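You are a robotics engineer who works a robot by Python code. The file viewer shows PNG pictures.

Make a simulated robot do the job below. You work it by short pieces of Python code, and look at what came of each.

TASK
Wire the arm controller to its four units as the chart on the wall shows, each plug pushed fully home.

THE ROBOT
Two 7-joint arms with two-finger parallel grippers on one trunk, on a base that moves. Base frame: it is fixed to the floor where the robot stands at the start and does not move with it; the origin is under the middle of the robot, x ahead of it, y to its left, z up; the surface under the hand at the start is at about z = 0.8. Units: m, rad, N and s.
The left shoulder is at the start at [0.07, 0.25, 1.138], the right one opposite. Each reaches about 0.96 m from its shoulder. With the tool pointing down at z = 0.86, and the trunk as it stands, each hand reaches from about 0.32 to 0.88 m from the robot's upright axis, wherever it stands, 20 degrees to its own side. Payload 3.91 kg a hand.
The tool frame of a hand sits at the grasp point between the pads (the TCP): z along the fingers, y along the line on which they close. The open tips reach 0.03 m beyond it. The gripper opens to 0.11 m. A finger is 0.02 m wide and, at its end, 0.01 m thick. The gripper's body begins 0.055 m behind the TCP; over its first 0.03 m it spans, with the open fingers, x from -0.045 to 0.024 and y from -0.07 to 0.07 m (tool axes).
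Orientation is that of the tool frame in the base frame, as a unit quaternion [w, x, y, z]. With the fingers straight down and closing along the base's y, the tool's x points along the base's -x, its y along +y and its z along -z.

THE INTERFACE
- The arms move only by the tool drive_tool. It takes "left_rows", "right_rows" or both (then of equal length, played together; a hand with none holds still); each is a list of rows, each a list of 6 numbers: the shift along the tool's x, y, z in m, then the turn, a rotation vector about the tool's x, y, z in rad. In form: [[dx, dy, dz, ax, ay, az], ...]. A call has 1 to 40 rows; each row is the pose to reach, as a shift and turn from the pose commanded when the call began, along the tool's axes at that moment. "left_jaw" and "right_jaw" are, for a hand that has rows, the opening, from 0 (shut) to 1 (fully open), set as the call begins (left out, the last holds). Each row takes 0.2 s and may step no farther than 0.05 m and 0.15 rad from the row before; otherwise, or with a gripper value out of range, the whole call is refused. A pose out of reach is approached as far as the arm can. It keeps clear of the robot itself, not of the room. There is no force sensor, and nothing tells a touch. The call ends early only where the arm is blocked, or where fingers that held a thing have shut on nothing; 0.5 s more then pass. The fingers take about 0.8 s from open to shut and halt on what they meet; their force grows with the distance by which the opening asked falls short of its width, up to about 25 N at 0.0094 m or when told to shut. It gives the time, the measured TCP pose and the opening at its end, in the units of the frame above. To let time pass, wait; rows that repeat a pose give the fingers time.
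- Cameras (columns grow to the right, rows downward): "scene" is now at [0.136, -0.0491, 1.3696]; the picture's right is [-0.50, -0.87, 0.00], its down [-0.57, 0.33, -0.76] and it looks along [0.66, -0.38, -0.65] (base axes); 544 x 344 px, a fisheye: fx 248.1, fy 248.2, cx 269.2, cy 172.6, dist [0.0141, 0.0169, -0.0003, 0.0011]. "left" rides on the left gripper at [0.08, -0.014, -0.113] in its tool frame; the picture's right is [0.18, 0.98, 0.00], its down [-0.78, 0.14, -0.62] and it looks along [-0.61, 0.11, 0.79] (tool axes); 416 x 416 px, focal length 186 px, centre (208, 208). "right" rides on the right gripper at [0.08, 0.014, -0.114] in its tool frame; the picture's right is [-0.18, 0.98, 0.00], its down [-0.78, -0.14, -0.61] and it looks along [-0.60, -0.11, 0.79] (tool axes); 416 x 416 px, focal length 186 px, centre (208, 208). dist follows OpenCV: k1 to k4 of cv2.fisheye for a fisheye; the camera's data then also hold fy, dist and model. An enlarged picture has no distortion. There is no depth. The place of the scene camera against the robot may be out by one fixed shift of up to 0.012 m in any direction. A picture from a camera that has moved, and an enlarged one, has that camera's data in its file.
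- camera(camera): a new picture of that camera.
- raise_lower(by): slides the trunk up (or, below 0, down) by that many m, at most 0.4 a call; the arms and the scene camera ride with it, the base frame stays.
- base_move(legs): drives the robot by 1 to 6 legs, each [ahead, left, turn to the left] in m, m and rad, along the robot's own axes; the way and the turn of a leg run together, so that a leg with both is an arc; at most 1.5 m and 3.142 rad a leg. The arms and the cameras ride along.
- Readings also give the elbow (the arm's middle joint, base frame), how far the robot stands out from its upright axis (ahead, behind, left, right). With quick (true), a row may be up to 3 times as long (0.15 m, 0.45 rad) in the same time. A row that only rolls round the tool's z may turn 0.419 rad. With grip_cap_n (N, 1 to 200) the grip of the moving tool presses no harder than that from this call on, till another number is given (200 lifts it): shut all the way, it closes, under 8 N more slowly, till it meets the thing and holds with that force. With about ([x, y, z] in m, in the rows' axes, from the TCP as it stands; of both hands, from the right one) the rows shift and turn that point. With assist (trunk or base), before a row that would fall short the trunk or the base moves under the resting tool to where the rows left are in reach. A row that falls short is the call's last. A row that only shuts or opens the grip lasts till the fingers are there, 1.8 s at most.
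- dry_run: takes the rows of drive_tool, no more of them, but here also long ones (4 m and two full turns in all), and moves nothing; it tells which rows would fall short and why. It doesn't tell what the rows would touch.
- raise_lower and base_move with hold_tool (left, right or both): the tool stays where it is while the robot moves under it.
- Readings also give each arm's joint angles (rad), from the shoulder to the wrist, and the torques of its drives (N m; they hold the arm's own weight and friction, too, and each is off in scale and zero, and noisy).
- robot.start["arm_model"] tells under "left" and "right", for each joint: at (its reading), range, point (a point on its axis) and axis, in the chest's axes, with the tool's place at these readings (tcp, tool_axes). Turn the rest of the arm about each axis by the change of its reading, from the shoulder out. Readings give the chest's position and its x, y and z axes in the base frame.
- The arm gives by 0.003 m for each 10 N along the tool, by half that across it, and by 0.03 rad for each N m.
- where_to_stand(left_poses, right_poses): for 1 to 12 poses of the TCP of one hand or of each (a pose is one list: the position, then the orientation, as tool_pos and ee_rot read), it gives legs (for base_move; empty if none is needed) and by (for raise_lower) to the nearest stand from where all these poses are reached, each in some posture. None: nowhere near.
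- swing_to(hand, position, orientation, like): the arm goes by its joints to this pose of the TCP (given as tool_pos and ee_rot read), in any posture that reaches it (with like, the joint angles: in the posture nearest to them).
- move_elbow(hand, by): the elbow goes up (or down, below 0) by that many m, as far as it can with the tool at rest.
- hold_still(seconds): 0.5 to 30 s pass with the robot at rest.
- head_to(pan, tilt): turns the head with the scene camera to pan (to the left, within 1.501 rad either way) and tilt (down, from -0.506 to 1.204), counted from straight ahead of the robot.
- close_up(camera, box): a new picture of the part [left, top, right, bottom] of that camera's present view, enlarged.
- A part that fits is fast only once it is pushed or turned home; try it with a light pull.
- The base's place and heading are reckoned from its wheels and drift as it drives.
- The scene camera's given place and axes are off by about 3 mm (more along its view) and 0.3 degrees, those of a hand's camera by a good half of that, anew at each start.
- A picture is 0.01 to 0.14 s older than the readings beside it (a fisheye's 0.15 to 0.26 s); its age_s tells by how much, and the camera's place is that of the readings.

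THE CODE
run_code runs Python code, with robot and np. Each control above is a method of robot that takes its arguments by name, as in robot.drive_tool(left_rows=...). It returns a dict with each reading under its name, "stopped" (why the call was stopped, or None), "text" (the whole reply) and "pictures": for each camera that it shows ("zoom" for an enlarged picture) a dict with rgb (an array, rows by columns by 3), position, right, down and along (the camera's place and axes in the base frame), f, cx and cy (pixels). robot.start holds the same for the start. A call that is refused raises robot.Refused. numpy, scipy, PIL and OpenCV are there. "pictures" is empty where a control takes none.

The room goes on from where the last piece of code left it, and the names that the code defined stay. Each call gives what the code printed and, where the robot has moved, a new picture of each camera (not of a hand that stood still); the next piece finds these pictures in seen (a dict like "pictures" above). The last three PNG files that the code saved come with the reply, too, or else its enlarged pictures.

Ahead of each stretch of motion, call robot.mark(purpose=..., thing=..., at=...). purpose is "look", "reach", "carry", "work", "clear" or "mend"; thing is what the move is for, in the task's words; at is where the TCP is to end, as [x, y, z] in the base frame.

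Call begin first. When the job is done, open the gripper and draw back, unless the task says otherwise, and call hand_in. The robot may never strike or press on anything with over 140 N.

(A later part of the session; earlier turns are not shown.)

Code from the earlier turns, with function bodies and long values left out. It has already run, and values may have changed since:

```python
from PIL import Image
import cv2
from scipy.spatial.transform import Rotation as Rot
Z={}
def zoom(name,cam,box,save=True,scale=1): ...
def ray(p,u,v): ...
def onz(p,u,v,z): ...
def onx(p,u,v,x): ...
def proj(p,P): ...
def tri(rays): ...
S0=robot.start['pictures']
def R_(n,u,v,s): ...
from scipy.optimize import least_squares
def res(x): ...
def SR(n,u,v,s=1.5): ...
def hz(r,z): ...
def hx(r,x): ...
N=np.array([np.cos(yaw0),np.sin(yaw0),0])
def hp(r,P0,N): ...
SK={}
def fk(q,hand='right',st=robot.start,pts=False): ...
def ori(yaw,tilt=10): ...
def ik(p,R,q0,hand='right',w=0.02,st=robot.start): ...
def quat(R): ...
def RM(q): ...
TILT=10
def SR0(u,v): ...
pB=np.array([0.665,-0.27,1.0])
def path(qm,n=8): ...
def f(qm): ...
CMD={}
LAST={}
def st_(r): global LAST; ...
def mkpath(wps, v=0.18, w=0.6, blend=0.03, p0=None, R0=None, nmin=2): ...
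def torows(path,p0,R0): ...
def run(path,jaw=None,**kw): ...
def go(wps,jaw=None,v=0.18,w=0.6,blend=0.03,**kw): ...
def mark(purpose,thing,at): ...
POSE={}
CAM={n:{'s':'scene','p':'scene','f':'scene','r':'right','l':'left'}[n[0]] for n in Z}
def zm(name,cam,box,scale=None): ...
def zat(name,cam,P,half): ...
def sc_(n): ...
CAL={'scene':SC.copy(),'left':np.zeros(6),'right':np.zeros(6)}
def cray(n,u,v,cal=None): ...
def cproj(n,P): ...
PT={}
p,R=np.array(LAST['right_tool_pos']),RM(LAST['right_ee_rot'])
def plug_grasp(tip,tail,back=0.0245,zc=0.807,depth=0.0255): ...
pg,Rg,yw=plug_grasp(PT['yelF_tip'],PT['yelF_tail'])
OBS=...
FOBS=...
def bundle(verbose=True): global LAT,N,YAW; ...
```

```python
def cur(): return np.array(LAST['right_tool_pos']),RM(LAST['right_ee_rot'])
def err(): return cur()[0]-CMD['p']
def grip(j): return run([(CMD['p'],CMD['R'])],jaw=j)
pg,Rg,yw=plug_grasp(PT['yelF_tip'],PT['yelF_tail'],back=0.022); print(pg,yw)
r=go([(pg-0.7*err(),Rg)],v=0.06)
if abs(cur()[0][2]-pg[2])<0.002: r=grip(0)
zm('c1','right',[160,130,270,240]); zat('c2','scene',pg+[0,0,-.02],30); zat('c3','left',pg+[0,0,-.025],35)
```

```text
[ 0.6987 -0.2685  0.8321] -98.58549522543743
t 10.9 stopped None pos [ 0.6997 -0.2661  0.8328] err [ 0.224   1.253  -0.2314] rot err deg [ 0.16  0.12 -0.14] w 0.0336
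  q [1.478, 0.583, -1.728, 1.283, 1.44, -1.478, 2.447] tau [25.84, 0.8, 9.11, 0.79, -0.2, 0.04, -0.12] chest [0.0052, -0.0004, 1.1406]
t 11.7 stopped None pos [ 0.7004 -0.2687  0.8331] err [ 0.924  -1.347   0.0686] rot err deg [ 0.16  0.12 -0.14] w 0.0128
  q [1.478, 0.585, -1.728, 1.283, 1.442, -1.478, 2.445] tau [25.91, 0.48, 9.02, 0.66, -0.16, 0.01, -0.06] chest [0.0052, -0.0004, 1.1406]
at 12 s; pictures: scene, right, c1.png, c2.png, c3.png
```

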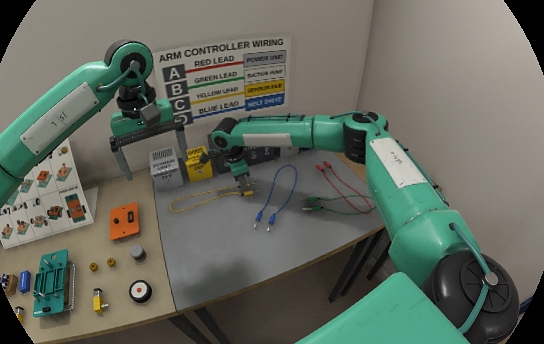

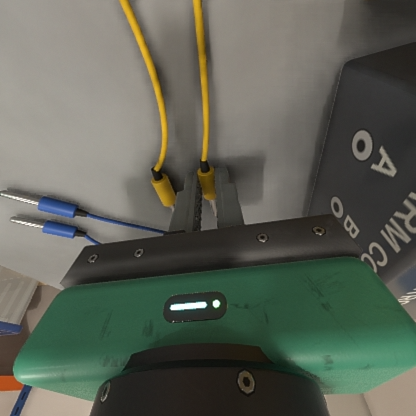

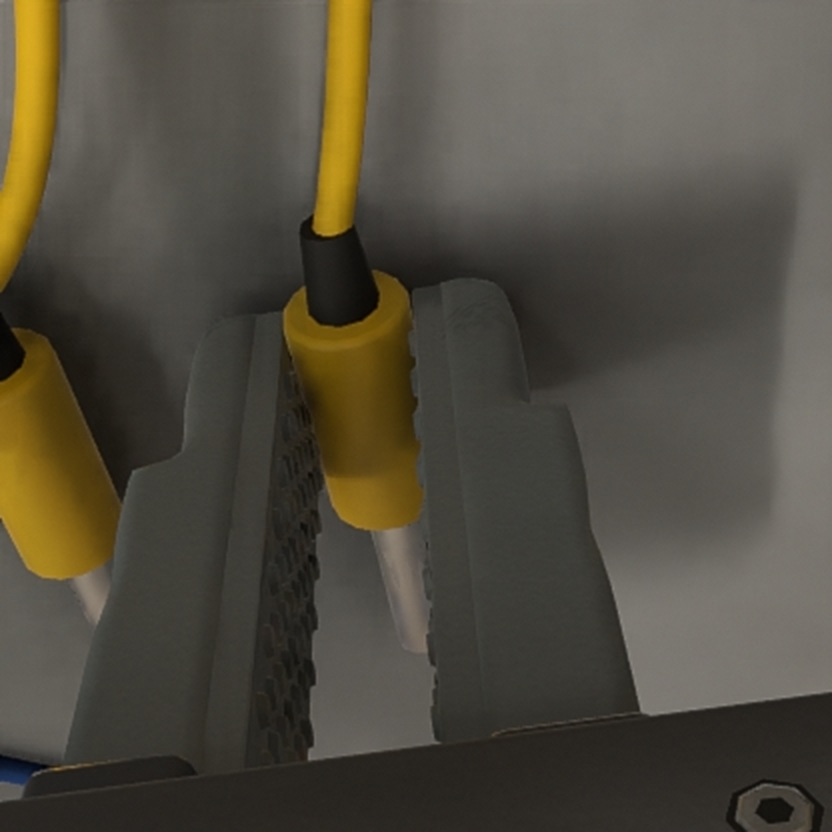

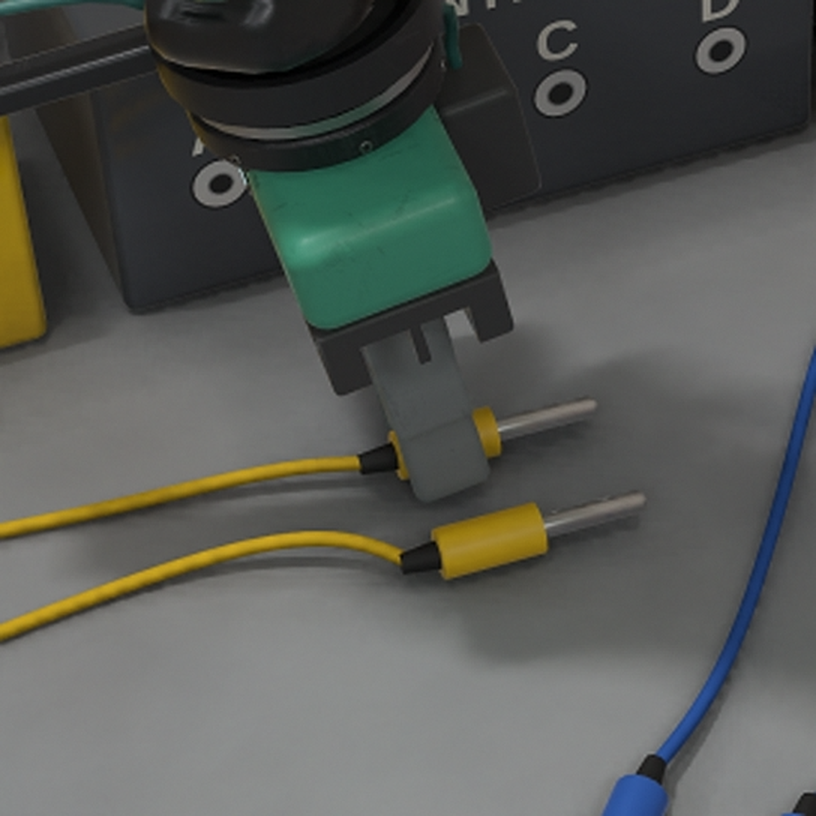

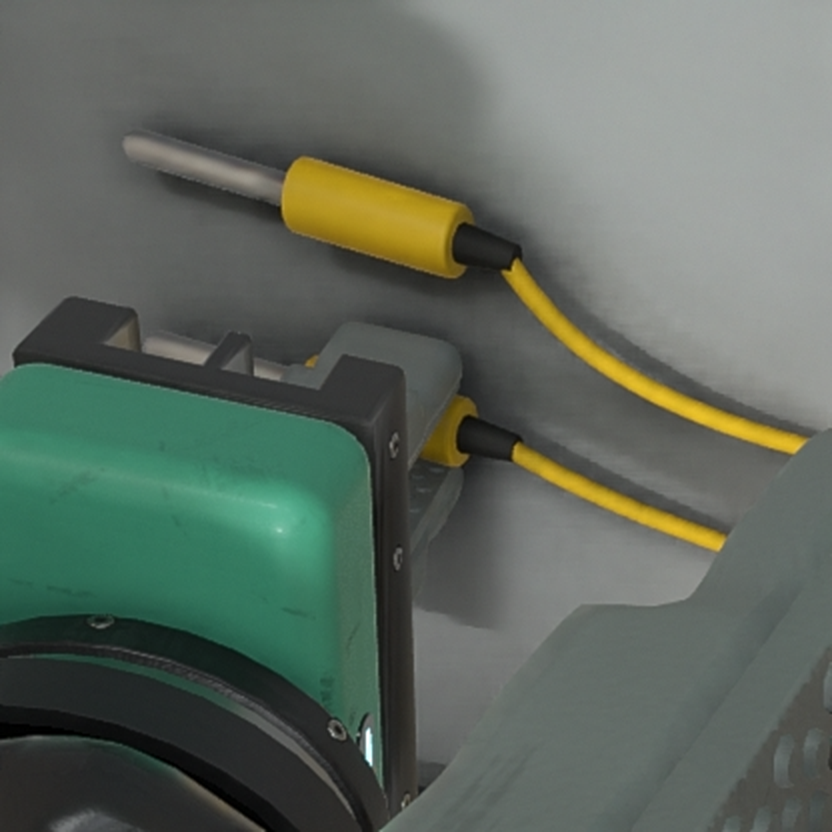

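```python
for n in ['r1','a1','a4','b1','b3','c1']:
    R=RM(POSE[n]['right_ee_rot']); print(n,R.T@(Z[n]['position']-np.array(POSE[n]['right_tool_pos'])),Z[n]['position'])
print(CMD['R'].T@(Z['c1']['position']-CMD['p']), Rg.T@(Z['a1']['position']-pB))
pic=robot.camera(camera='right'); print(pic['text']); print({k:v for k,v in pic['pictures']['right'].items() if k!='rgb'})
print('tail',tri([cray('c1',329,228),cray('c2',360,464),cray('c3',516,448)]))
print('tip',tri([cray('c1',420,652),cray('c2',597,404)]))
print([Z[n]['position'] for n in ['s1','b2','c2']],[Z[n]['position'] for n in ['l1','a6','c3']],LAST['left_tool_pos'])
```

```text
r1 [ 0.0812  0.0138 -0.1144] [ 0.3376 -0.434   1.2715]
a1 [ 0.0787  0.0151 -0.1149] [ 0.694  -0.1762  1.1006]
a4 [ 0.0787  0.0151 -0.1149] [ 0.694  -0.1762  1.1006]
b1 [ 0.0796  0.015  -0.1163] [ 0.7275 -0.1787  0.9567]
b3 [ 0.0796  0.015  -0.1163] [ 0.7275 -0.1787  0.9567]
c1 [ 0.08    0.0129 -0.1153] [ 0.7283 -0.1733  0.933 ]
[ 0.0785  0.0145 -0.1153] [ 0.0781  0.0147 -0.1159]
taken
{'position': array([ 0.7283, -0.1733,  0.933 ]), 'right': array([ 0.9469, -0.3202,  0.0275]), 'down': array([-0.2349, -0.6307,  0.7397]), 'along': array([-0.2195, -0.7069, -0.6724]), 'f': 185.6, 'cx': 208.0, 'cy': 208.0, 'age_s': 0.038}
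tail (array([ 0.7013, -0.2506,  0.8076]), [0.0003895107052814589, 0.0003041823234819696, 0.0004702105227512752])
tip (array([ 0.6903, -0.3176,  0.8083]), [8.580102897023051e-05, 8.580102897028853e-05])
[array([ 0.136 , -0.0491,  1.3696]), array([ 0.1378, -0.0481,  1.3721]), array([ 0.1377, -0.0479,  1.3721])] [array([ 0.48  , -0.0444,  1.2245]), array([ 0.4803, -0.0446,  1.2247]), array([ 0.4805, -0.0444,  1.2246])] [0.5598, -0.0314, 1.1123]
at 12 s; pictures: none, as the robot has not moved
```

```python
def camR(p):
    return Rot.from_matrix(np.array([p['right'],p['down'],p['along']]).T).as_matrix()
l=[RM(robot.start['right_ee_rot']).T@camR(S0['right']),RM(LAST['right_ee_rot']).T@camR(pic['pictures']['right'])]
print(np.degrees(Rot.from_matrix(l[0]@l[1].T).as_rotvec()))
RCT=Rot.from_matrix(l).mean().as_matrix(); PCT=np.array([0.080,0.0142,-0.1145])
def fixpose(r,p):
    R=camR(p)@RCT.T; r['raw']=r.get('raw',r['right_tool_pos']); r['right_tool_pos']=np.array(p['position'])-R@PCT; r['right_ee_rot']=quat(R)
for n in ['r1','a1','b1']:
    POSE[n]['right_tool_pos']=Z[n]['position']-RM(POSE[n]['right_ee_rot'])@PCT
fixpose(LAST,pic['pictures']['right'])
def st_(r):
    global LAST
    pic=r['pictures'].get('right') or robot.camera(camera='right')['pictures']['right']
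    fixpose(r,pic); LAST=r
    p,R=cur()
    print('t',r['t'],'stopped',r['stopped'],'pos',p,'err',((p-CMD['p'])*1000).round(1),'rot err',np.degrees(Rot.from_matrix(R@CMD['R'].T).as_rotvec()).round(2),'w',r['right_gripper_width'])
    print('  q',r['right_joint angles'],'tau',r['right_joint torques'])
zm('c4','right',[325,115,400,225])
bundle(False)
p,R=cur()
def inhand(n,u,v):
    p,R=np.array(POSE[n]['right_tool_pos']),RM(POSE[n]['right_ee_rot']); return R.T@(hp(cray(n,u,v),p,R[:,1])-p)
tipT=R.T@(tri([cray('c1',420,652),cray('c2',597,404)])[0]-p); tailT=R.T@(tri([cray('c1',329,228),cray('c2',360,464),cray('c3',516,448)])[0]-p)
print(tipT,tailT,inhand('c2',597,404),inhand('c2',360,464))
def pose_for(sock,gap,tipT,tilt=TILT,off=(0,0)):
    R=ori(YAW,tilt); return PT[sock]-N*gap+LAT*off[0]+np.array([0,0,off[1]])-R@tipT,R
pp,Rp=pose_for('S',0.012,tipT,9.6); print(pp)
mark('carry','yellow lead to the sensor hub',pp)
r=go([(CMD['p']+[0,0,0.04],CMD['R']),(pp-N*0.02+[0,0,0.008],Rp),(pp,Rp)],v=0.14,w=0.65,blend=0.02)
zm('d1','right',[170,145,270,245]); zat('d2','scene',PT['S']-N*0.02,30); zat('d3','left',PT['S']-N*0.02,35)
```

```text
[-0.0843  0.0371  0.213 ]
scene [-2.9  3.1  8.5 -8.2 -4.7  3.5] [2.1 2.2 2.3 2.3 3.  2.4]
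left [-0.4 -0.8 -1.4  1.3  0.6  0.8] [1.1 1.1 1.2 2.1 2.1 1.9]
right [-1.  -0.3  0.5 -0.8  0.9  0.6] [0.5 0.3 0.8 1.5 1.7 1.5]
A [ 0.7943 -0.2526  0.8412] [0.5 0.6 1. ]
B [ 0.7898 -0.3043  0.8412] [0.5 0.7 1. ]
C [ 0.7853 -0.3563  0.8412] [0.5 0.7 1. ]
D [ 0.7809 -0.4079  0.8412] [0.6 0.8 1. ]
E [ 0.7626 -0.6191  0.8411] [0.9 1.4 1. ]
P [ 0.8124 -0.0423  0.8411] [0.9 0.8 1. ]
S [ 0.8026 -0.1564  0.8411] [0.7 0.7 1. ]
U [ 0.7726 -0.5045  0.8412] [0.7 1.  1. ]
line [0.7876 0.0862 0.8412] 4.929387017250861 cost 18.69930235370352 finger [0.     0.001  0.0002]
[(('blueR_tail', 'r2'), 1.8), (('blueR_tip', 'r2'), 1.3), (('blueR_tip', 'l1'), 1.2), (('grnF_tip', 'a3'), 1.2), (('C', 'a5'), 1.2)]
[-0.0456 -0.0005  0.033 ] [0.0212 0.0003 0.0222] [-0.0456  0.      0.0336] [0.0211 0.     0.0221]
[ 0.7403 -0.1505  0.8661]
t 15.6 stopped None pos [ 0.7413 -0.1502  0.8668] err [0.9 0.3 0.7] rot err [-0.01 -0.07 -0.06] w 0.0128
  q [1.531, 0.433, -1.723, 1.255, 1.447, -1.295, 0.941] tau [27.41, 0.36, 9.27, 1.18, -0.31, 0.28, -0.07]
at 16 s; pictures: scene, right, d1.png, d2.png, d3.png
```

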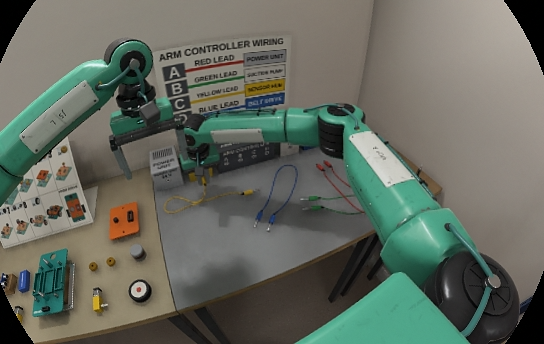

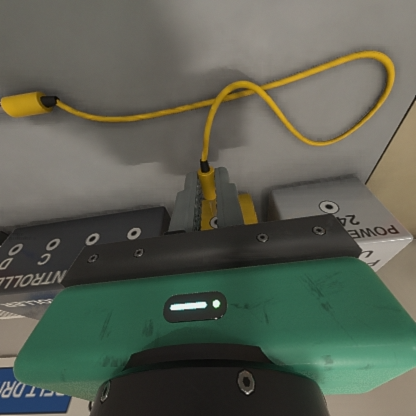

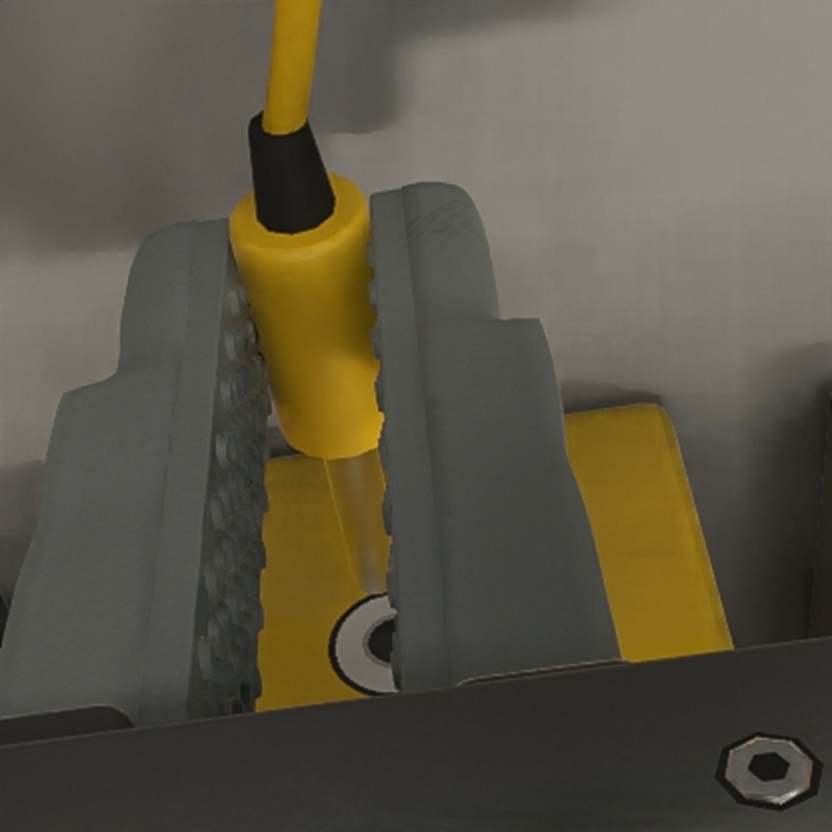

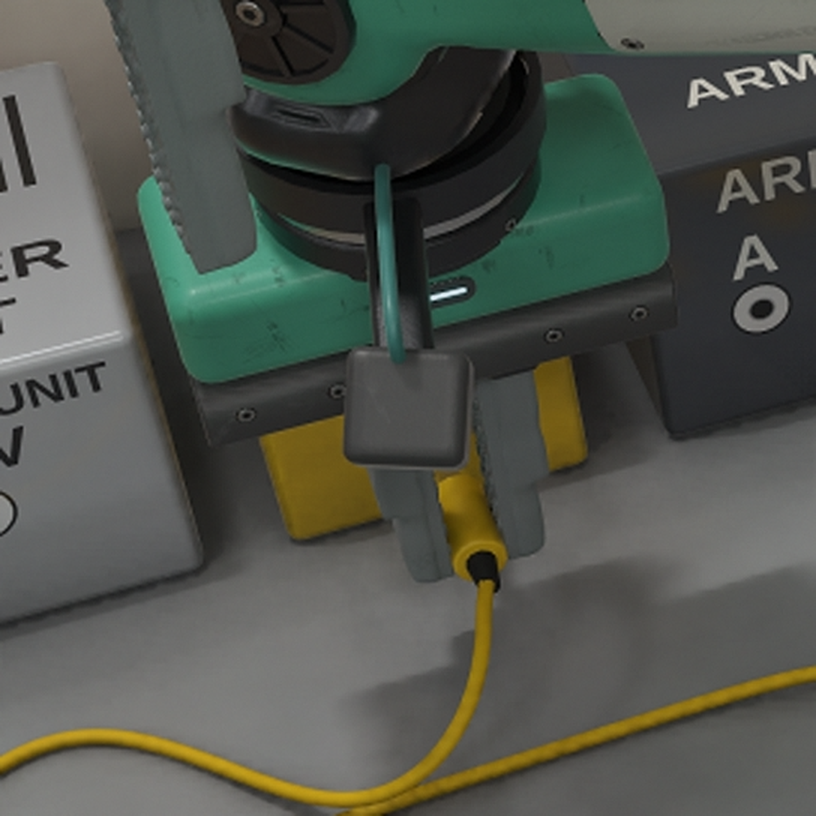

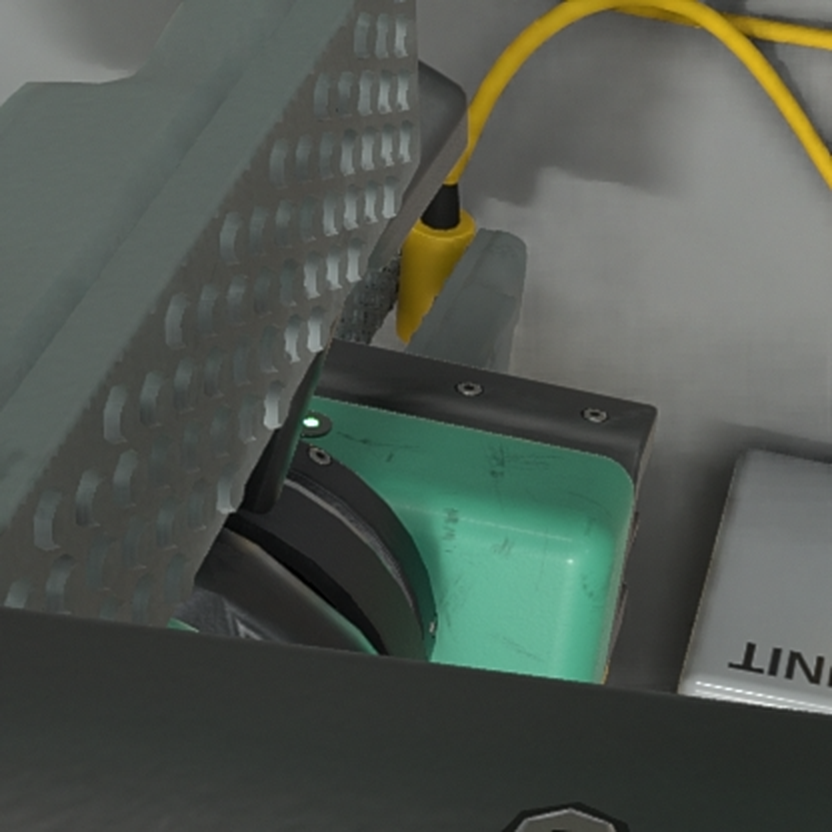

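```python
from scipy.ndimage import map_coordinates, gaussian_filter
def cprojN(n,P):
    c=CAM[n]; x=CAL[c]; F=np.eye(3) if c=='scene' else RM(POSE[n][c+'_ee_rot'])
    p=Z[n]; Q=Rot.from_rotvec(F@x[3:]); D=np.asarray(P)-(p['position']+F@x[:3])
    a,b,z=[D@Q.apply(np.array(p[k])) for k in ['right','down','along']]
    return np.stack([p['cx']+p['f']*a/z,p['cy']+p['f']*b/z],-1)*sc_(n)
UP=np.array([0,0,1.])
def ringfit(n,C,r0=None,rng=0.003):
    g=gaussian_filter(Z[n]['rgb'].astype(float).mean(2),0.5); th=np.linspace(0,2*np.pi,72,endpoint=False)
    E=np.cos(th)[:,None]*LAT+np.sin(th)[:,None]*UP
    def samp(c,r):
        uv=cprojN(n,c+r*E)/sc_(n)-0.5; return map_coordinates(g,[uv[:,1],uv[:,0]],order=1,mode='nearest')
    def score(a,b,r):
        c=C+a*LAT+b*UP; return np.clip(samp(c,r-0.0004)-samp(c,r+0.0004),-10,200).mean()
    best=max((score(a,b,r),a,b,r) for a in np.arange(-rng,rng+1e-6,0.0005) for b in np.arange(-rng,rng+1e-6,0.0005) for r in ([r0] if r0 else [0.0075,0.008,0.0085,0.009]))
    from scipy.optimize import minimize
    s=minimize(lambda x:-score(x[0]/1e3,x[1]/1e3,r0 or x[2]/1e3),np.array(best[1:])*1e3,method='Nelder-Mead',options=dict(initial_simplex=np.array(best[1:])*1e3+np.r_[np.zeros((1,3)),np.eye(3)*0.3]))
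    a,b,r=s.x/1e3
    return cprojN(n,C+a*LAT+b*UP),s.x.round(2),round(-s.fun,1)
def overlay(n,curves,out=None):
    im=cv2.resize(Z[n]['rgb'],None,fx=sc_(n),fy=sc_(n),interpolation=cv2.INTER_CUBIC)
    for P,col in curves:
        uv=cprojN(n,np.array(P))
        for u,v in uv: cv2.circle(im,(int(round(u-.5)),int(round(v-.5))),1,col,-1)
    Image.fromarray(im).save((out or n)+'.png')
def circ(c,r,ax,n=36):
    ax=ax/np.linalg.norm(ax); a=np.cross(UP,ax); a/=np.linalg.norm(a); b=np.cross(ax,a); th=np.linspace(0,2*np.pi,n,endpoint=False)
    return c+r*(np.cos(th)[:,None]*a+np.sin(th)[:,None]*b)
new=[]
for k in 'PSABCD':
    n='d_'+k; zat(n,'right',PT[k],35); uv,x,s=ringfit(n,PT[k]); print(k,uv,x,s); new.append((k,n,*uv))
p,R=cur(); tip=p+R@tipT; tail=p+R@tailT; ax=(tip-tail)/np.linalg.norm(tip-tail)
print('tip rel socket N,LAT,UP',(tip-PT['S'])@np.array([N,LAT,UP]).T,ax)
overlay('d_S',[(circ(PT['S'],0.0085,N),(255,0,0)),([PT['S'],tip,tail],(255,0,0)),(circ(tip-ax*0.029,0.007,ax),(0,0,255)),(circ(tip-ax*0.058,0.007,ax),(0,0,255)),(circ(tip-ax*0.003,0.003,ax),(0,0,255))])
```

```text
P [437.231  412.1539] [0.91 0.25 8.09] 114.8
S [428.3234 414.1215] [0.97 0.28 7.99] 38.2
A [424.1367 415.6685] [1.24 0.25 8.03] 117.8
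B [422.7003 416.891 ] [1.54 0.37 8.06] 120.4
C [423.9126 417.53  ] [2.09 0.41 8.06] 99.8
D [186.8745 418.4754] [2.19 0.43 8.06] 92.6
tip rel socket N,LAT,UP [-0.0111  0.0003  0.0007] [ 0.995  -0.0996  0.0078]
at 16 s; pictures: d_C.png, d_D.png, d_S.png
```

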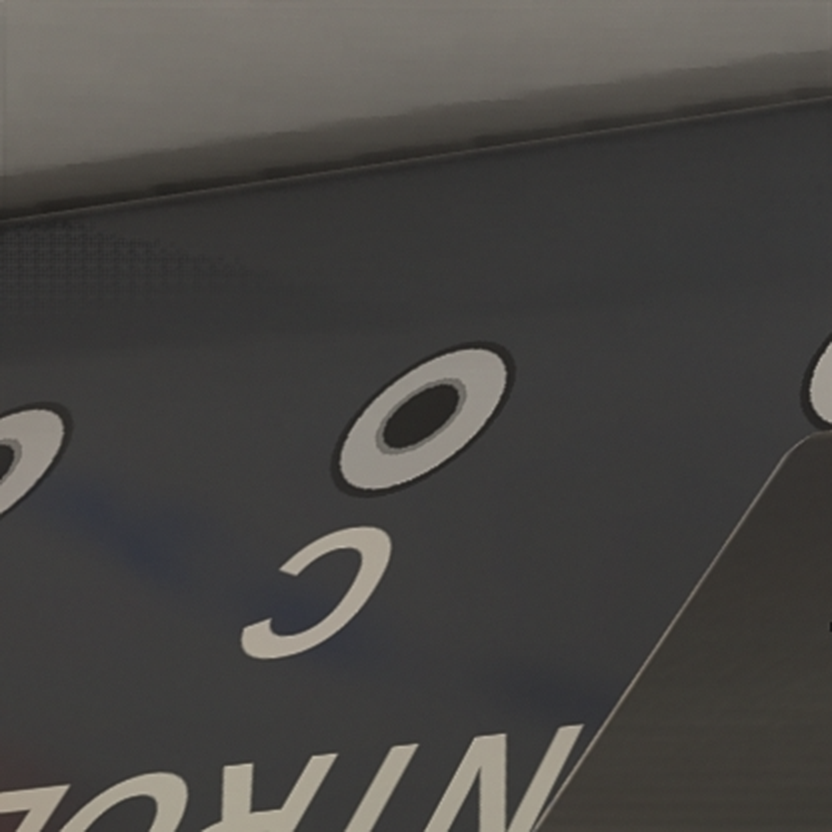

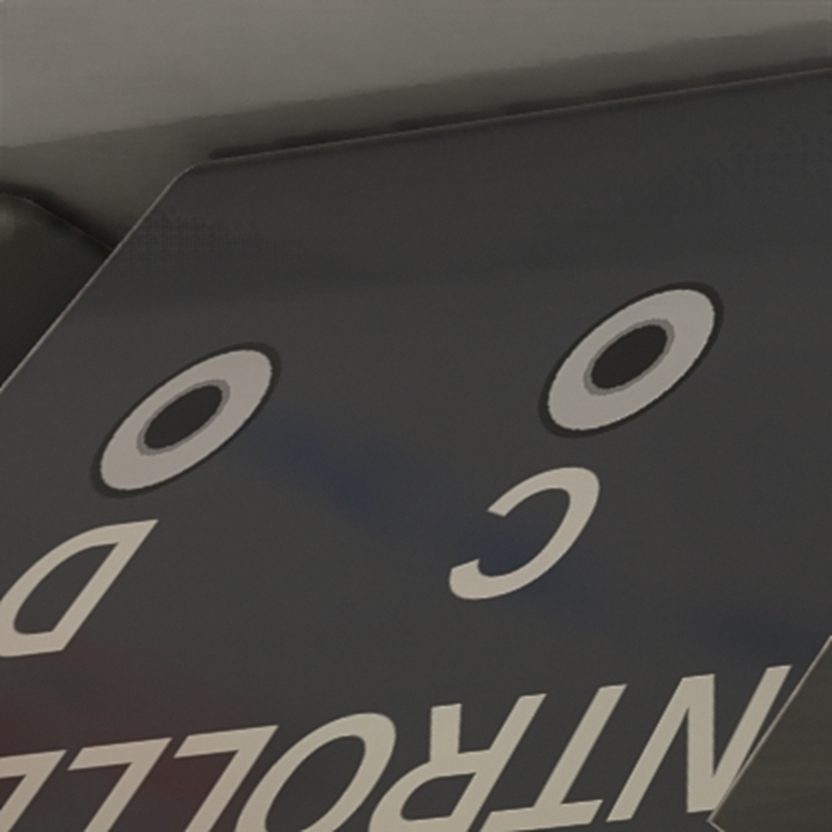

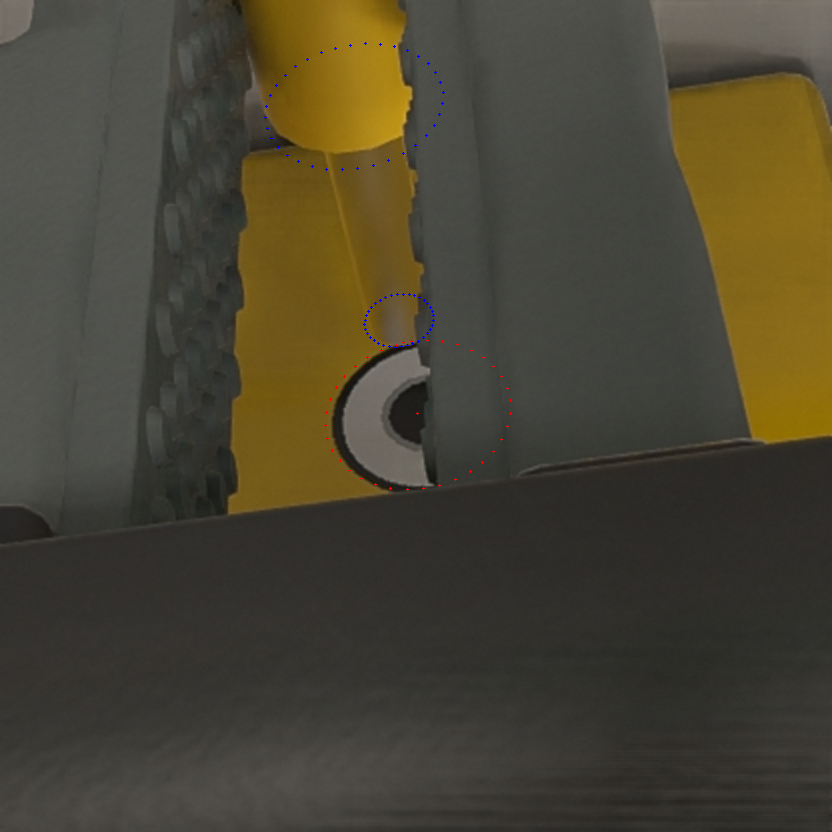

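```python
O2=[]
for o in OBS:
    if o[0] in SK and o[1]!='a5':
        uv,x,s=ringfit(o[1],PT[o[0]],r0=0.008); print(o,uv.round(1),x[:2],s); O2.append((o[0],o[1],*uv))
    else: O2.append(o)
OBS=O2+new
bundle(True)
def tdir(n,u,v):
    d=RM(POSE[n]['right_ee_rot']).T@cray(n,u,v)[1]; return d[:2]/d[2]*140
print(tdir('c1',342,325),tdir('d1',295,233),tdir('c1',380,529),tdir('d1',338,458))
```

```text
('P', 's1', 294.5, 519.5) [294.3 519.6] [ 0.18 -0.25] 82.9
('S', 's1', 655, 423.5) [655.1 423.6] [ 0.03 -0.32] 80.5
('A', 's2', 198.5, 558.5) [198.8 559. ] [-0.25 -0.37] 79.5
('B', 's2', 353, 518) [353.7 517.9] [-0.25 -0.31] 78.0
('C', 's2', 502.5, 478.5) [502.6 478.3] [ 0.05 -0.32] 75.4
('D', 's2', 646, 440) [646.1 440.2] [-0.09 -0.38] 71.8
('U', 's3', 279, 501.5) [279.2 502. ] [-0.13 -0.54] 55.4
('E', 's3', 564, 426.5) [563.8 426.4] [-0.06 -0.51] 52.4
('P', 'l2', 559.5, 506.5) [559.8 507.1] [0.11 0.27] 45.6
('S', 'l2', 202, 434) [201.8 434.2] [0.03 0.13] 51.4
('B', 'l3', 686.5, 392.5) [686.7 392.8] [0.09 0.18] 58.7
('C', 'l3', 487, 352) [487.5 352.2] [0.46 0.13] 59.6
('D', 'l3', 280, 310) [280.7 310. ] [0.32 0.02] 61.5
('A', 'a2', 366.5, 101) [365.4 101.7] [-0.27 -0.04] 80.8
('B', 'a2', 315, 509) [314.8 509.2] [-0.21  0.27] 67.4
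('A', 'b3', 482, 334) [482.  333.6] [0.34 0.1 ] 87.3
('B', 'b3', 390, 645) [390.8 645.1] [0.31 0.14] 54.1
scene [-4.   2.9  9.  -7.8 -5.4  4.5] [1.9 2.  2.2 2.  2.9 2.2]
left [-0.  -0.1 -1.9  1.9  0.2  0.3] [1.1 1.  1.  1.9 2.1 1.7]
right [-0.6 -0.3 -0.1 -0.8  0.7  0.5] [0.4 0.3 0.6 1.1 1.6 1.3]
A [ 0.7945 -0.2521  0.8415] [0.4 0.4 0.8]
B [ 0.7901 -0.3039  0.8415] [0.4 0.5 0.8]
C [ 0.7856 -0.3558  0.8415] [0.4 0.6 0.8]
D [ 0.7812 -0.4074  0.8415] [0.4 0.7 0.8]
E [ 0.7631 -0.6186  0.8415] [0.7 1.2 0.8]
P [ 0.8125 -0.0414  0.8415] [0.7 0.5 0.8]
S [ 0.8027 -0.1558  0.8415] [0.5 0.4 0.8]
U [ 0.7729 -0.5041  0.8415] [0.6 0.9 0.8]
blueL_tip [ 0.5242 -0.2227  0.8083] [0.5 0.5 1. ]
blueR_tail [ 0.542  -0.2984  0.8088] [0.5 0.5 1. ]
blueR_tip [ 0.495  -0.2503  0.8082] [0.5 0.5 1. ]
grnF_tip [ 0.5523 -0.3997  0.8084] [0.5 0.6 1. ]
grnN_tip [ 0.5149 -0.3832  0.8083] [0.5 0.6 1. ]
yelF_tail [ 0.7019 -0.2516  0.8082] [0.5 0.5 1.1]
yelF_tip [ 0.6918 -0.3185  0.8088] [0.4 0.5 1. ]
yelN_tail [ 0.6627 -0.2458  0.8083] [0.4 0.5 1. ]
yelN_tip [ 0.6528 -0.3129  0.8086] [0.5 0.5 1.1]
line [0.7878 0.0857 0.8415] 4.896798996544089 cost 20.09116779099073 finger [0.0001 0.0011 0.0002]
[(('blueR_tail', 'r2'), 1.8), (('C', 'a5'), 1.4), (('blueR_tip', 'r2'), 1.3), (('blueR_tip', 'l1'), 1.3), (('grnF_tip', 'a3'), 1.2)]
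[-70.5325 -14.9106] [-70.6019 -14.736 ] [-98.4415 -15.4937] [-98.6257 -15.18  ]
at 16 s; pictures: none, as the robot has not moved
```

```python
pc,Rc=np.array(POSE['c1']['right_tool_pos']),RM(POSE['c1']['right_ee_rot'])
t1=tri([cray('c1',420,652),cray('c2',597,404)])[0]; print(t1,Rc.T@(t1-pc),Rc.T@(PT['yelF_tip']-pc))
t1[2]=0.8088; tipT=Rc.T@(t1-pc); tipT[1]=-0.0002; print(tipT)
def rel(k):
    p,R=cur(); x=(p+R@tipT-PT[k])@np.array([N,LAT,UP]).T*1000; print('  tip depth,lat,up mm',x.round(1)); return x
e=err()
p1,R1=pose_for('S',0.004,tipT,9.8); p2,_=pose_for('S',-0.010,tipT,9.8); p3,_=pose_for('S',-0.030,tipT,9.8)
mark('work','push the yellow plug into the sensor hub',p3)
r=go([(p1-e,R1),(p2-e,R1)],v=0.025,blend=0.002); rel('S')
zm('e1','right',[170,145,270,245]); zat('e2','scene',PT['S']-N*0.02,30)
```

```text
[ 0.691  -0.318   0.8097] [-0.0453 -0.0005  0.0325] [-0.0455  0.0003  0.0334]
[-0.0451 -0.0002  0.0334]
t 17.7 stopped None pos [ 0.764  -0.1509  0.8663] err [2.2 1.5 0.3] rot err [0.03 0.16 0.04] w 0.0128
  q [1.52, 0.394, -1.707, 1.15, 1.459, -1.297, 0.871] tau [27.16, 1.89, 8.7, -0.89, -0.45, 0.17, 0.0]
  tip depth,lat,up mm [11.   1.4 -0.6]
at 18 s; pictures: scene, right, e1.png, e2.png
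```

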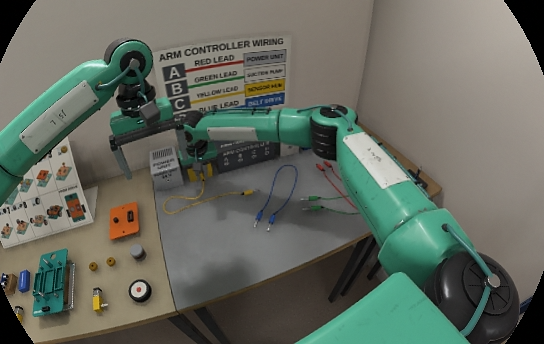

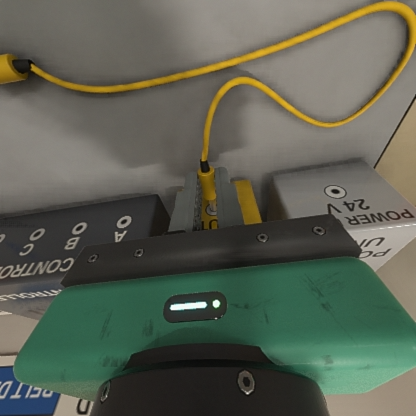

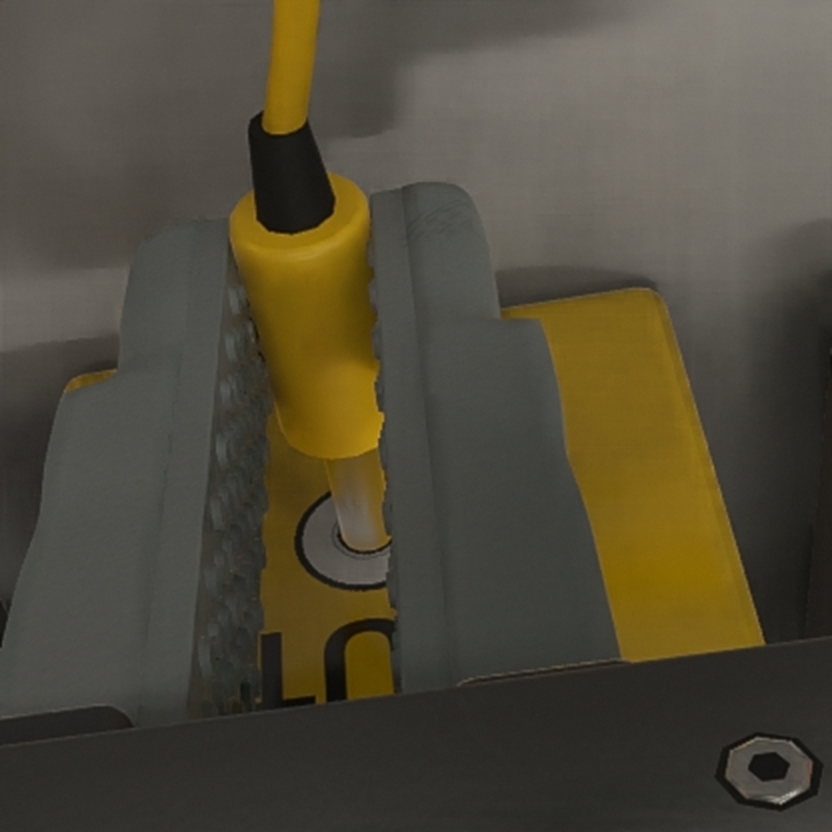

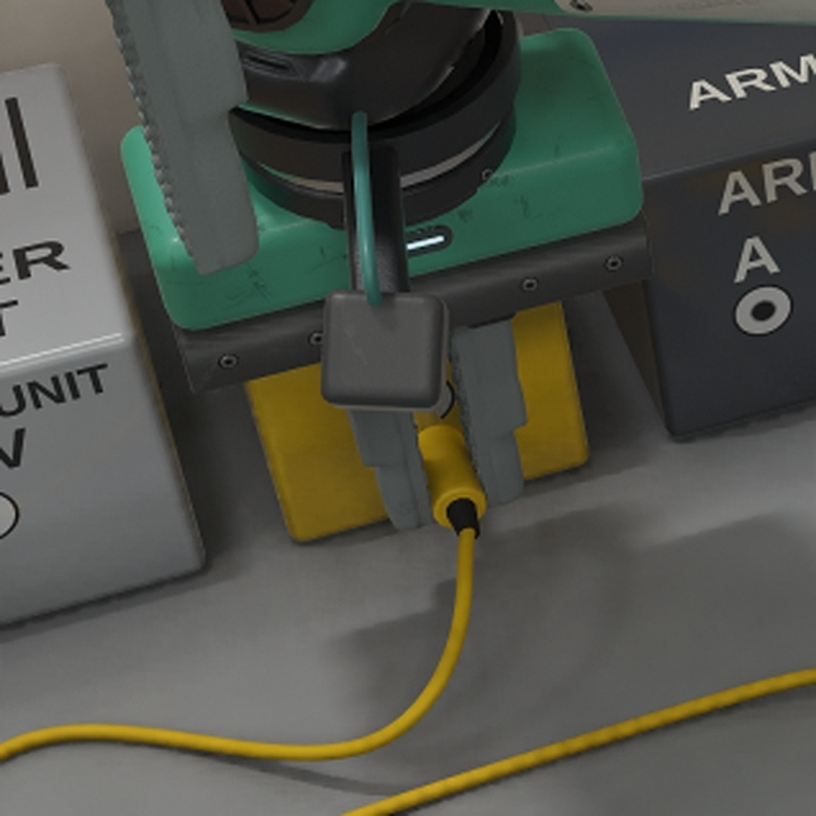

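```python
def rings(keys,tag):
    out={}
    for k in keys:
        n=tag+'_'+k; zat(n,'right',PT[k],35); uv,x,s=ringfit(n,PT[k],r0=0.008); print('  ring',k,x[:2],s); out[k]=(k,n,*uv)
    return out
o=rings('PSAB','e')
r=go([(CMD['p']+N*0.021,CMD['R'])],v=0.02); rel('S')
o=rings('PA','f')
zm('f1_','right',[170,145,270,245]); zat('f2','scene',PT['S']-N*0.02,30)
```

```text
ring P [0.57 0.22] 124.4
  ring S [1.37 0.49] 28.0
  ring A [2.19 0.48] 116.9
  ring B [2.74 0.58] 109.7
t 19.7 stopped None pos [ 0.7804 -0.1528  0.8669] err [-2.3  1.5  0.9] rot err [ 0.05  0.46 -0.02] w 0.0128
  q [1.51, 0.351, -1.691, 1.042, 1.471, -1.302, 0.803] tau [29.53, 3.5, 8.07, -2.75, -1.59, 1.09, 0.02]
  tip depth,lat,up mm [27.5  0.9 -0.2]
  ring P [ 1.32 -0.86] 115.8
  ring A [ 0.19 -0.82] 120.1
at 20 s; pictures: scene, right, f_A.png, f1_.png, f2.png
```

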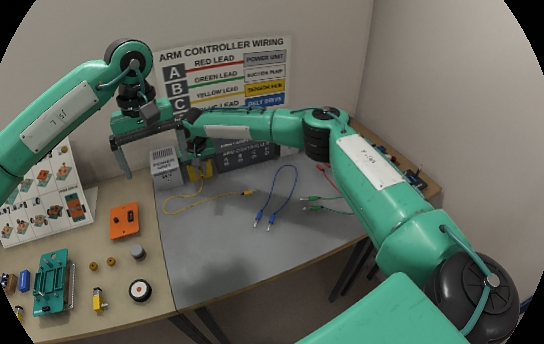

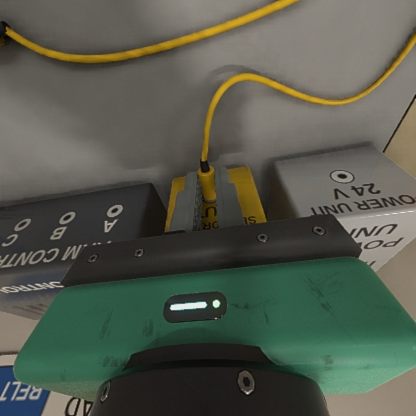

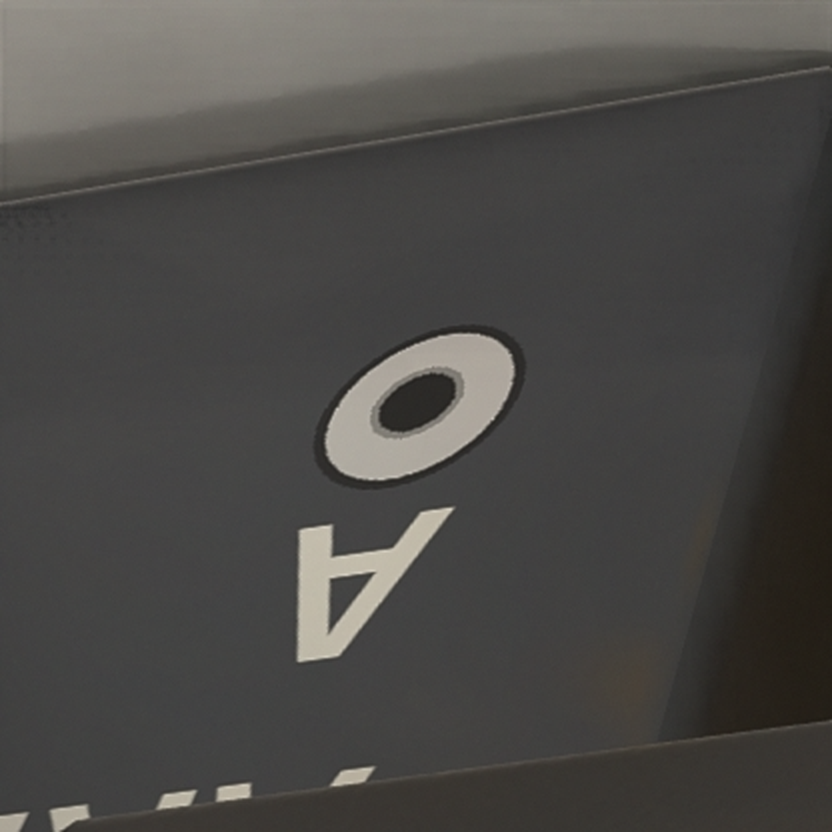

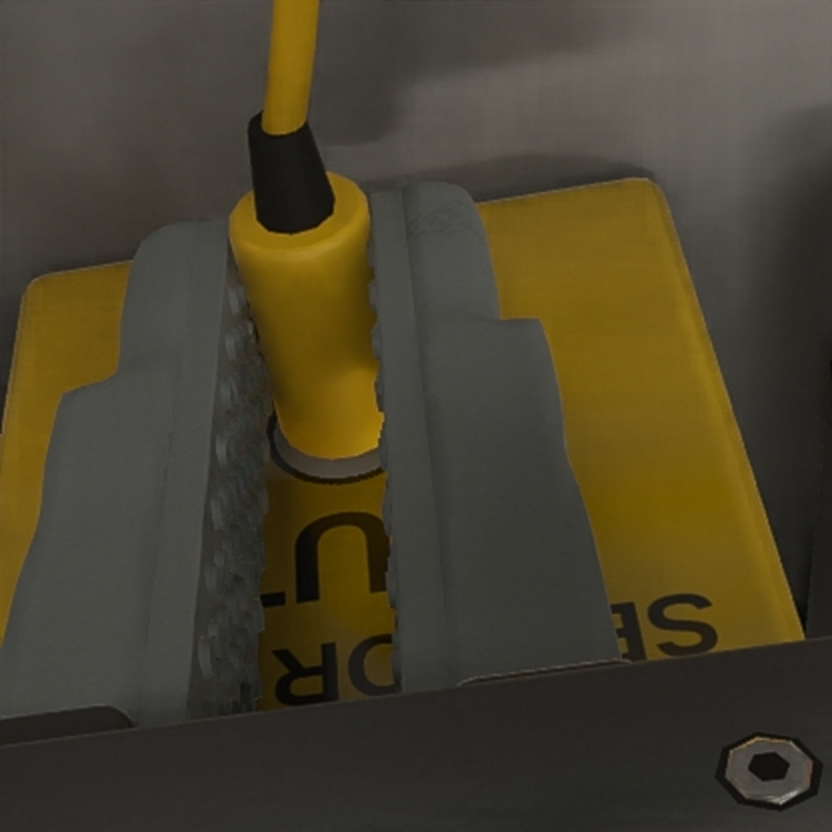

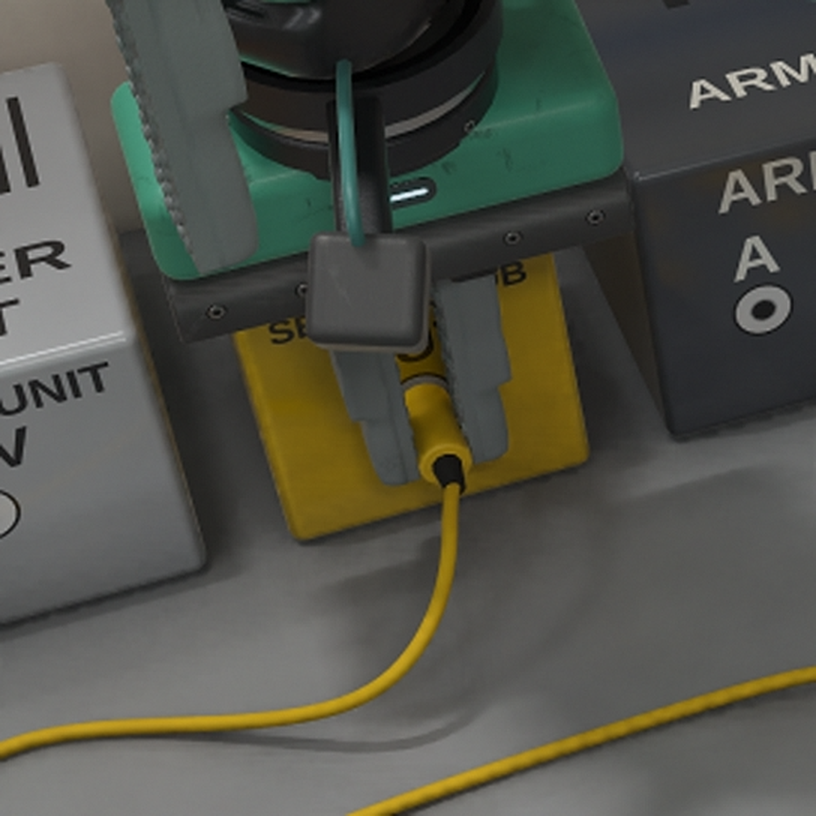

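```python
def force(ref):
    q=np.array(LAST['right_joint angles']); J=[]
    f0=lambda q:(lambda p,R:p+R[:,2]*0.026)(*fk(q))
    for i in range(7):
        dq=np.zeros(7);dq[i]=1e-5; J.append((f0(q+dq)-f0(q))/1e-5@N)
    J=np.array(J); dt=np.array(LAST['right_joint torques'])-np.array(ref['right_joint torques'])
    F=(J[4:6]@dt[4:6])/(J[4:6]@J[4:6]); print('  push N (wrist)',round(F,1),'(elbow)',round(dt[3]/J[3],1)); return F
REF=POSE['d1']; force(REF)
r=go([(CMD['p']+N*0.004,CMD['R'])],v=0.01); rel('S'); force(REF)
o=rings('PA','g')
zm('g1','right',[170,145,270,245]); zat('g2','scene',PT['S']-N*0.02,30)
```

```text
push N (wrist) 7.1 (elbow) 14.4
t 20.5 stopped None pos [ 0.7832 -0.1538  0.8678] err [-3.5  0.8  1.8] rot err [-0.02  0.53  0.01] w 0.0128
  q [1.508, 0.346, -1.688, 1.026, 1.475, -1.304, 0.791] tau [30.49, 3.5, 9.09, -3.74, -2.01, 1.34, -0.05]
  tip depth,lat,up mm [30.3  0.1  0.6]
  push N (wrist) 9.3 (elbow) 18.3
  ring P [0.02 0.57] 116.3
  ring A [0.07 0.89] 113.0
at 21 s; pictures: scene, g_A.png, g1.png, g2.png
```

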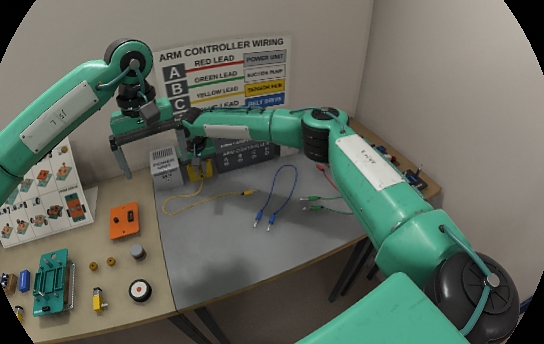

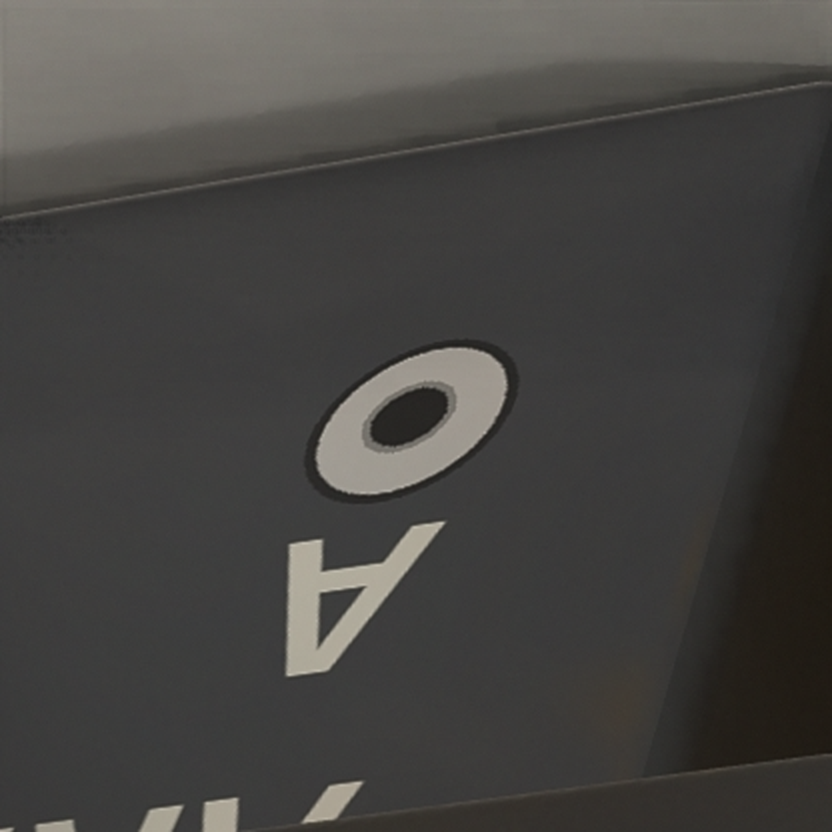

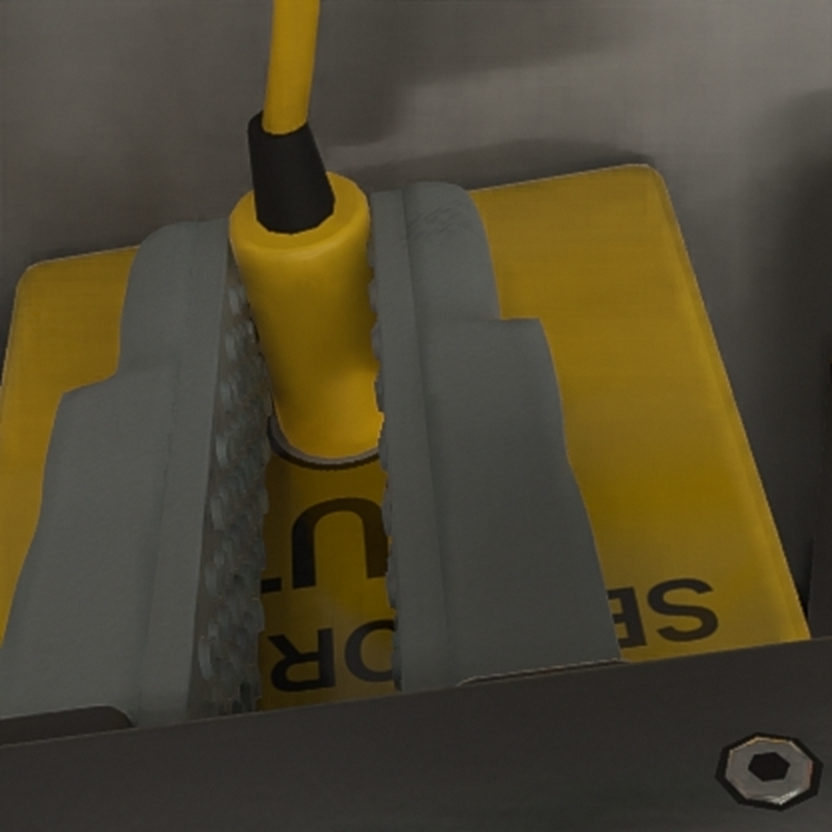

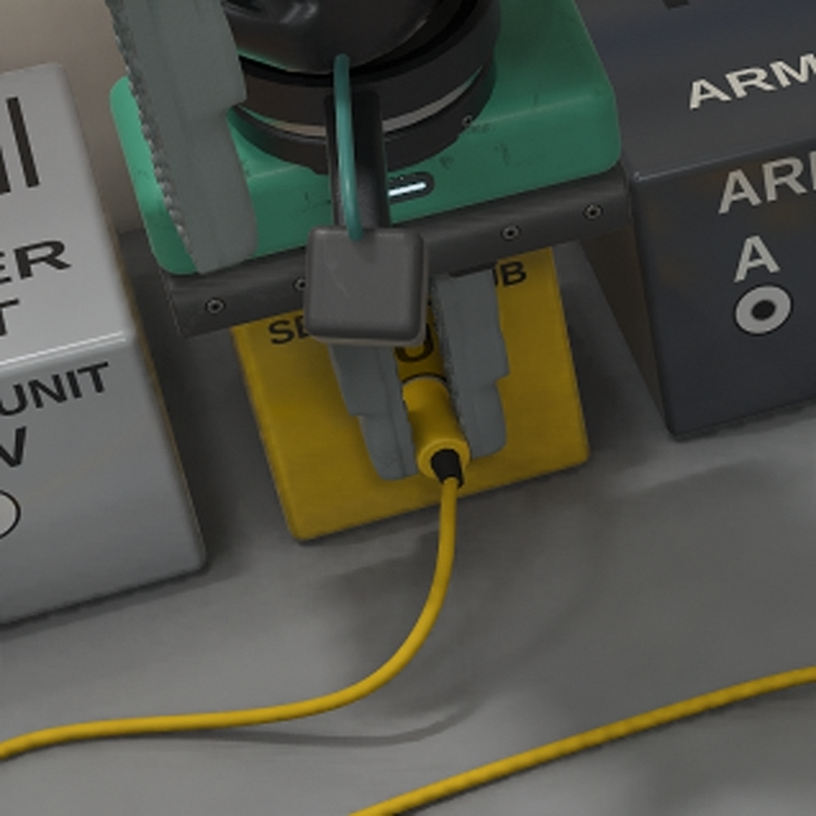

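```python
def strip(names,out,box=(230,380,450,600),k=3):
    ims=[Image.fromarray(Z[n]['rgb']).resize((832,832),Image.LANCZOS).crop(box) for n in names]
    w,h=ims[0].size; W=Image.new('RGB',(w*len(ims),h))
    for i,im in enumerate(ims): W.paste(im,(i*w,0))
    W.resize((int(W.width*k),int(W.height*k)),Image.LANCZOS).save(out+'.png')
r=go([(CMD['p']+N*0.0025,CMD['R'])],v=0.01); rel('S'); force(REF)
zm('h1','right',[170,145,270,245])
mark('work','try the yellow plug with a light pull',CMD['p']-N*0.008)
r=go([(CMD['p']-N*0.008,CMD['R'])],v=0.015); rel('S'); force(REF)
zm('h2','right',[170,145,270,245])
strip(['f1_','g1','h1','h2'],'st',k=1.7)
```

```text
t 21.3 stopped None pos [ 0.7847 -0.1536  0.8674] err [-4.5  1.3  1.3] rot err [0.01 0.96 0.04] w 0.0128
  q [1.506, 0.337, -1.686, 1.011, 1.48, -1.311, 0.782] tau [33.48, 4.54, 9.57, -5.71, -3.27, 2.83, -0.11]
  tip depth,lat,up mm [31.5  0.5 -0.2]
  push N (wrist) 18.5 (elbow) 25.8
t 22.6 stopped None pos [ 0.7847 -0.1529  0.8666] err [3.4 1.3 0.6] rot err [ 0.07  0.15 -0.02] w 0.0128
  q [1.51, 0.353, -1.7, 1.045, 1.47, -1.29, 0.808] tau [27.88, 1.69, 7.37, 0.22, -0.23, -0.37, 0.0]
  tip depth,lat,up mm [31.8  1.2 -0.2]
  push N (wrist) -2.5 (elbow) 3.5
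at 23 s; pictures: scene, h1.png, h2.png, st.png
```

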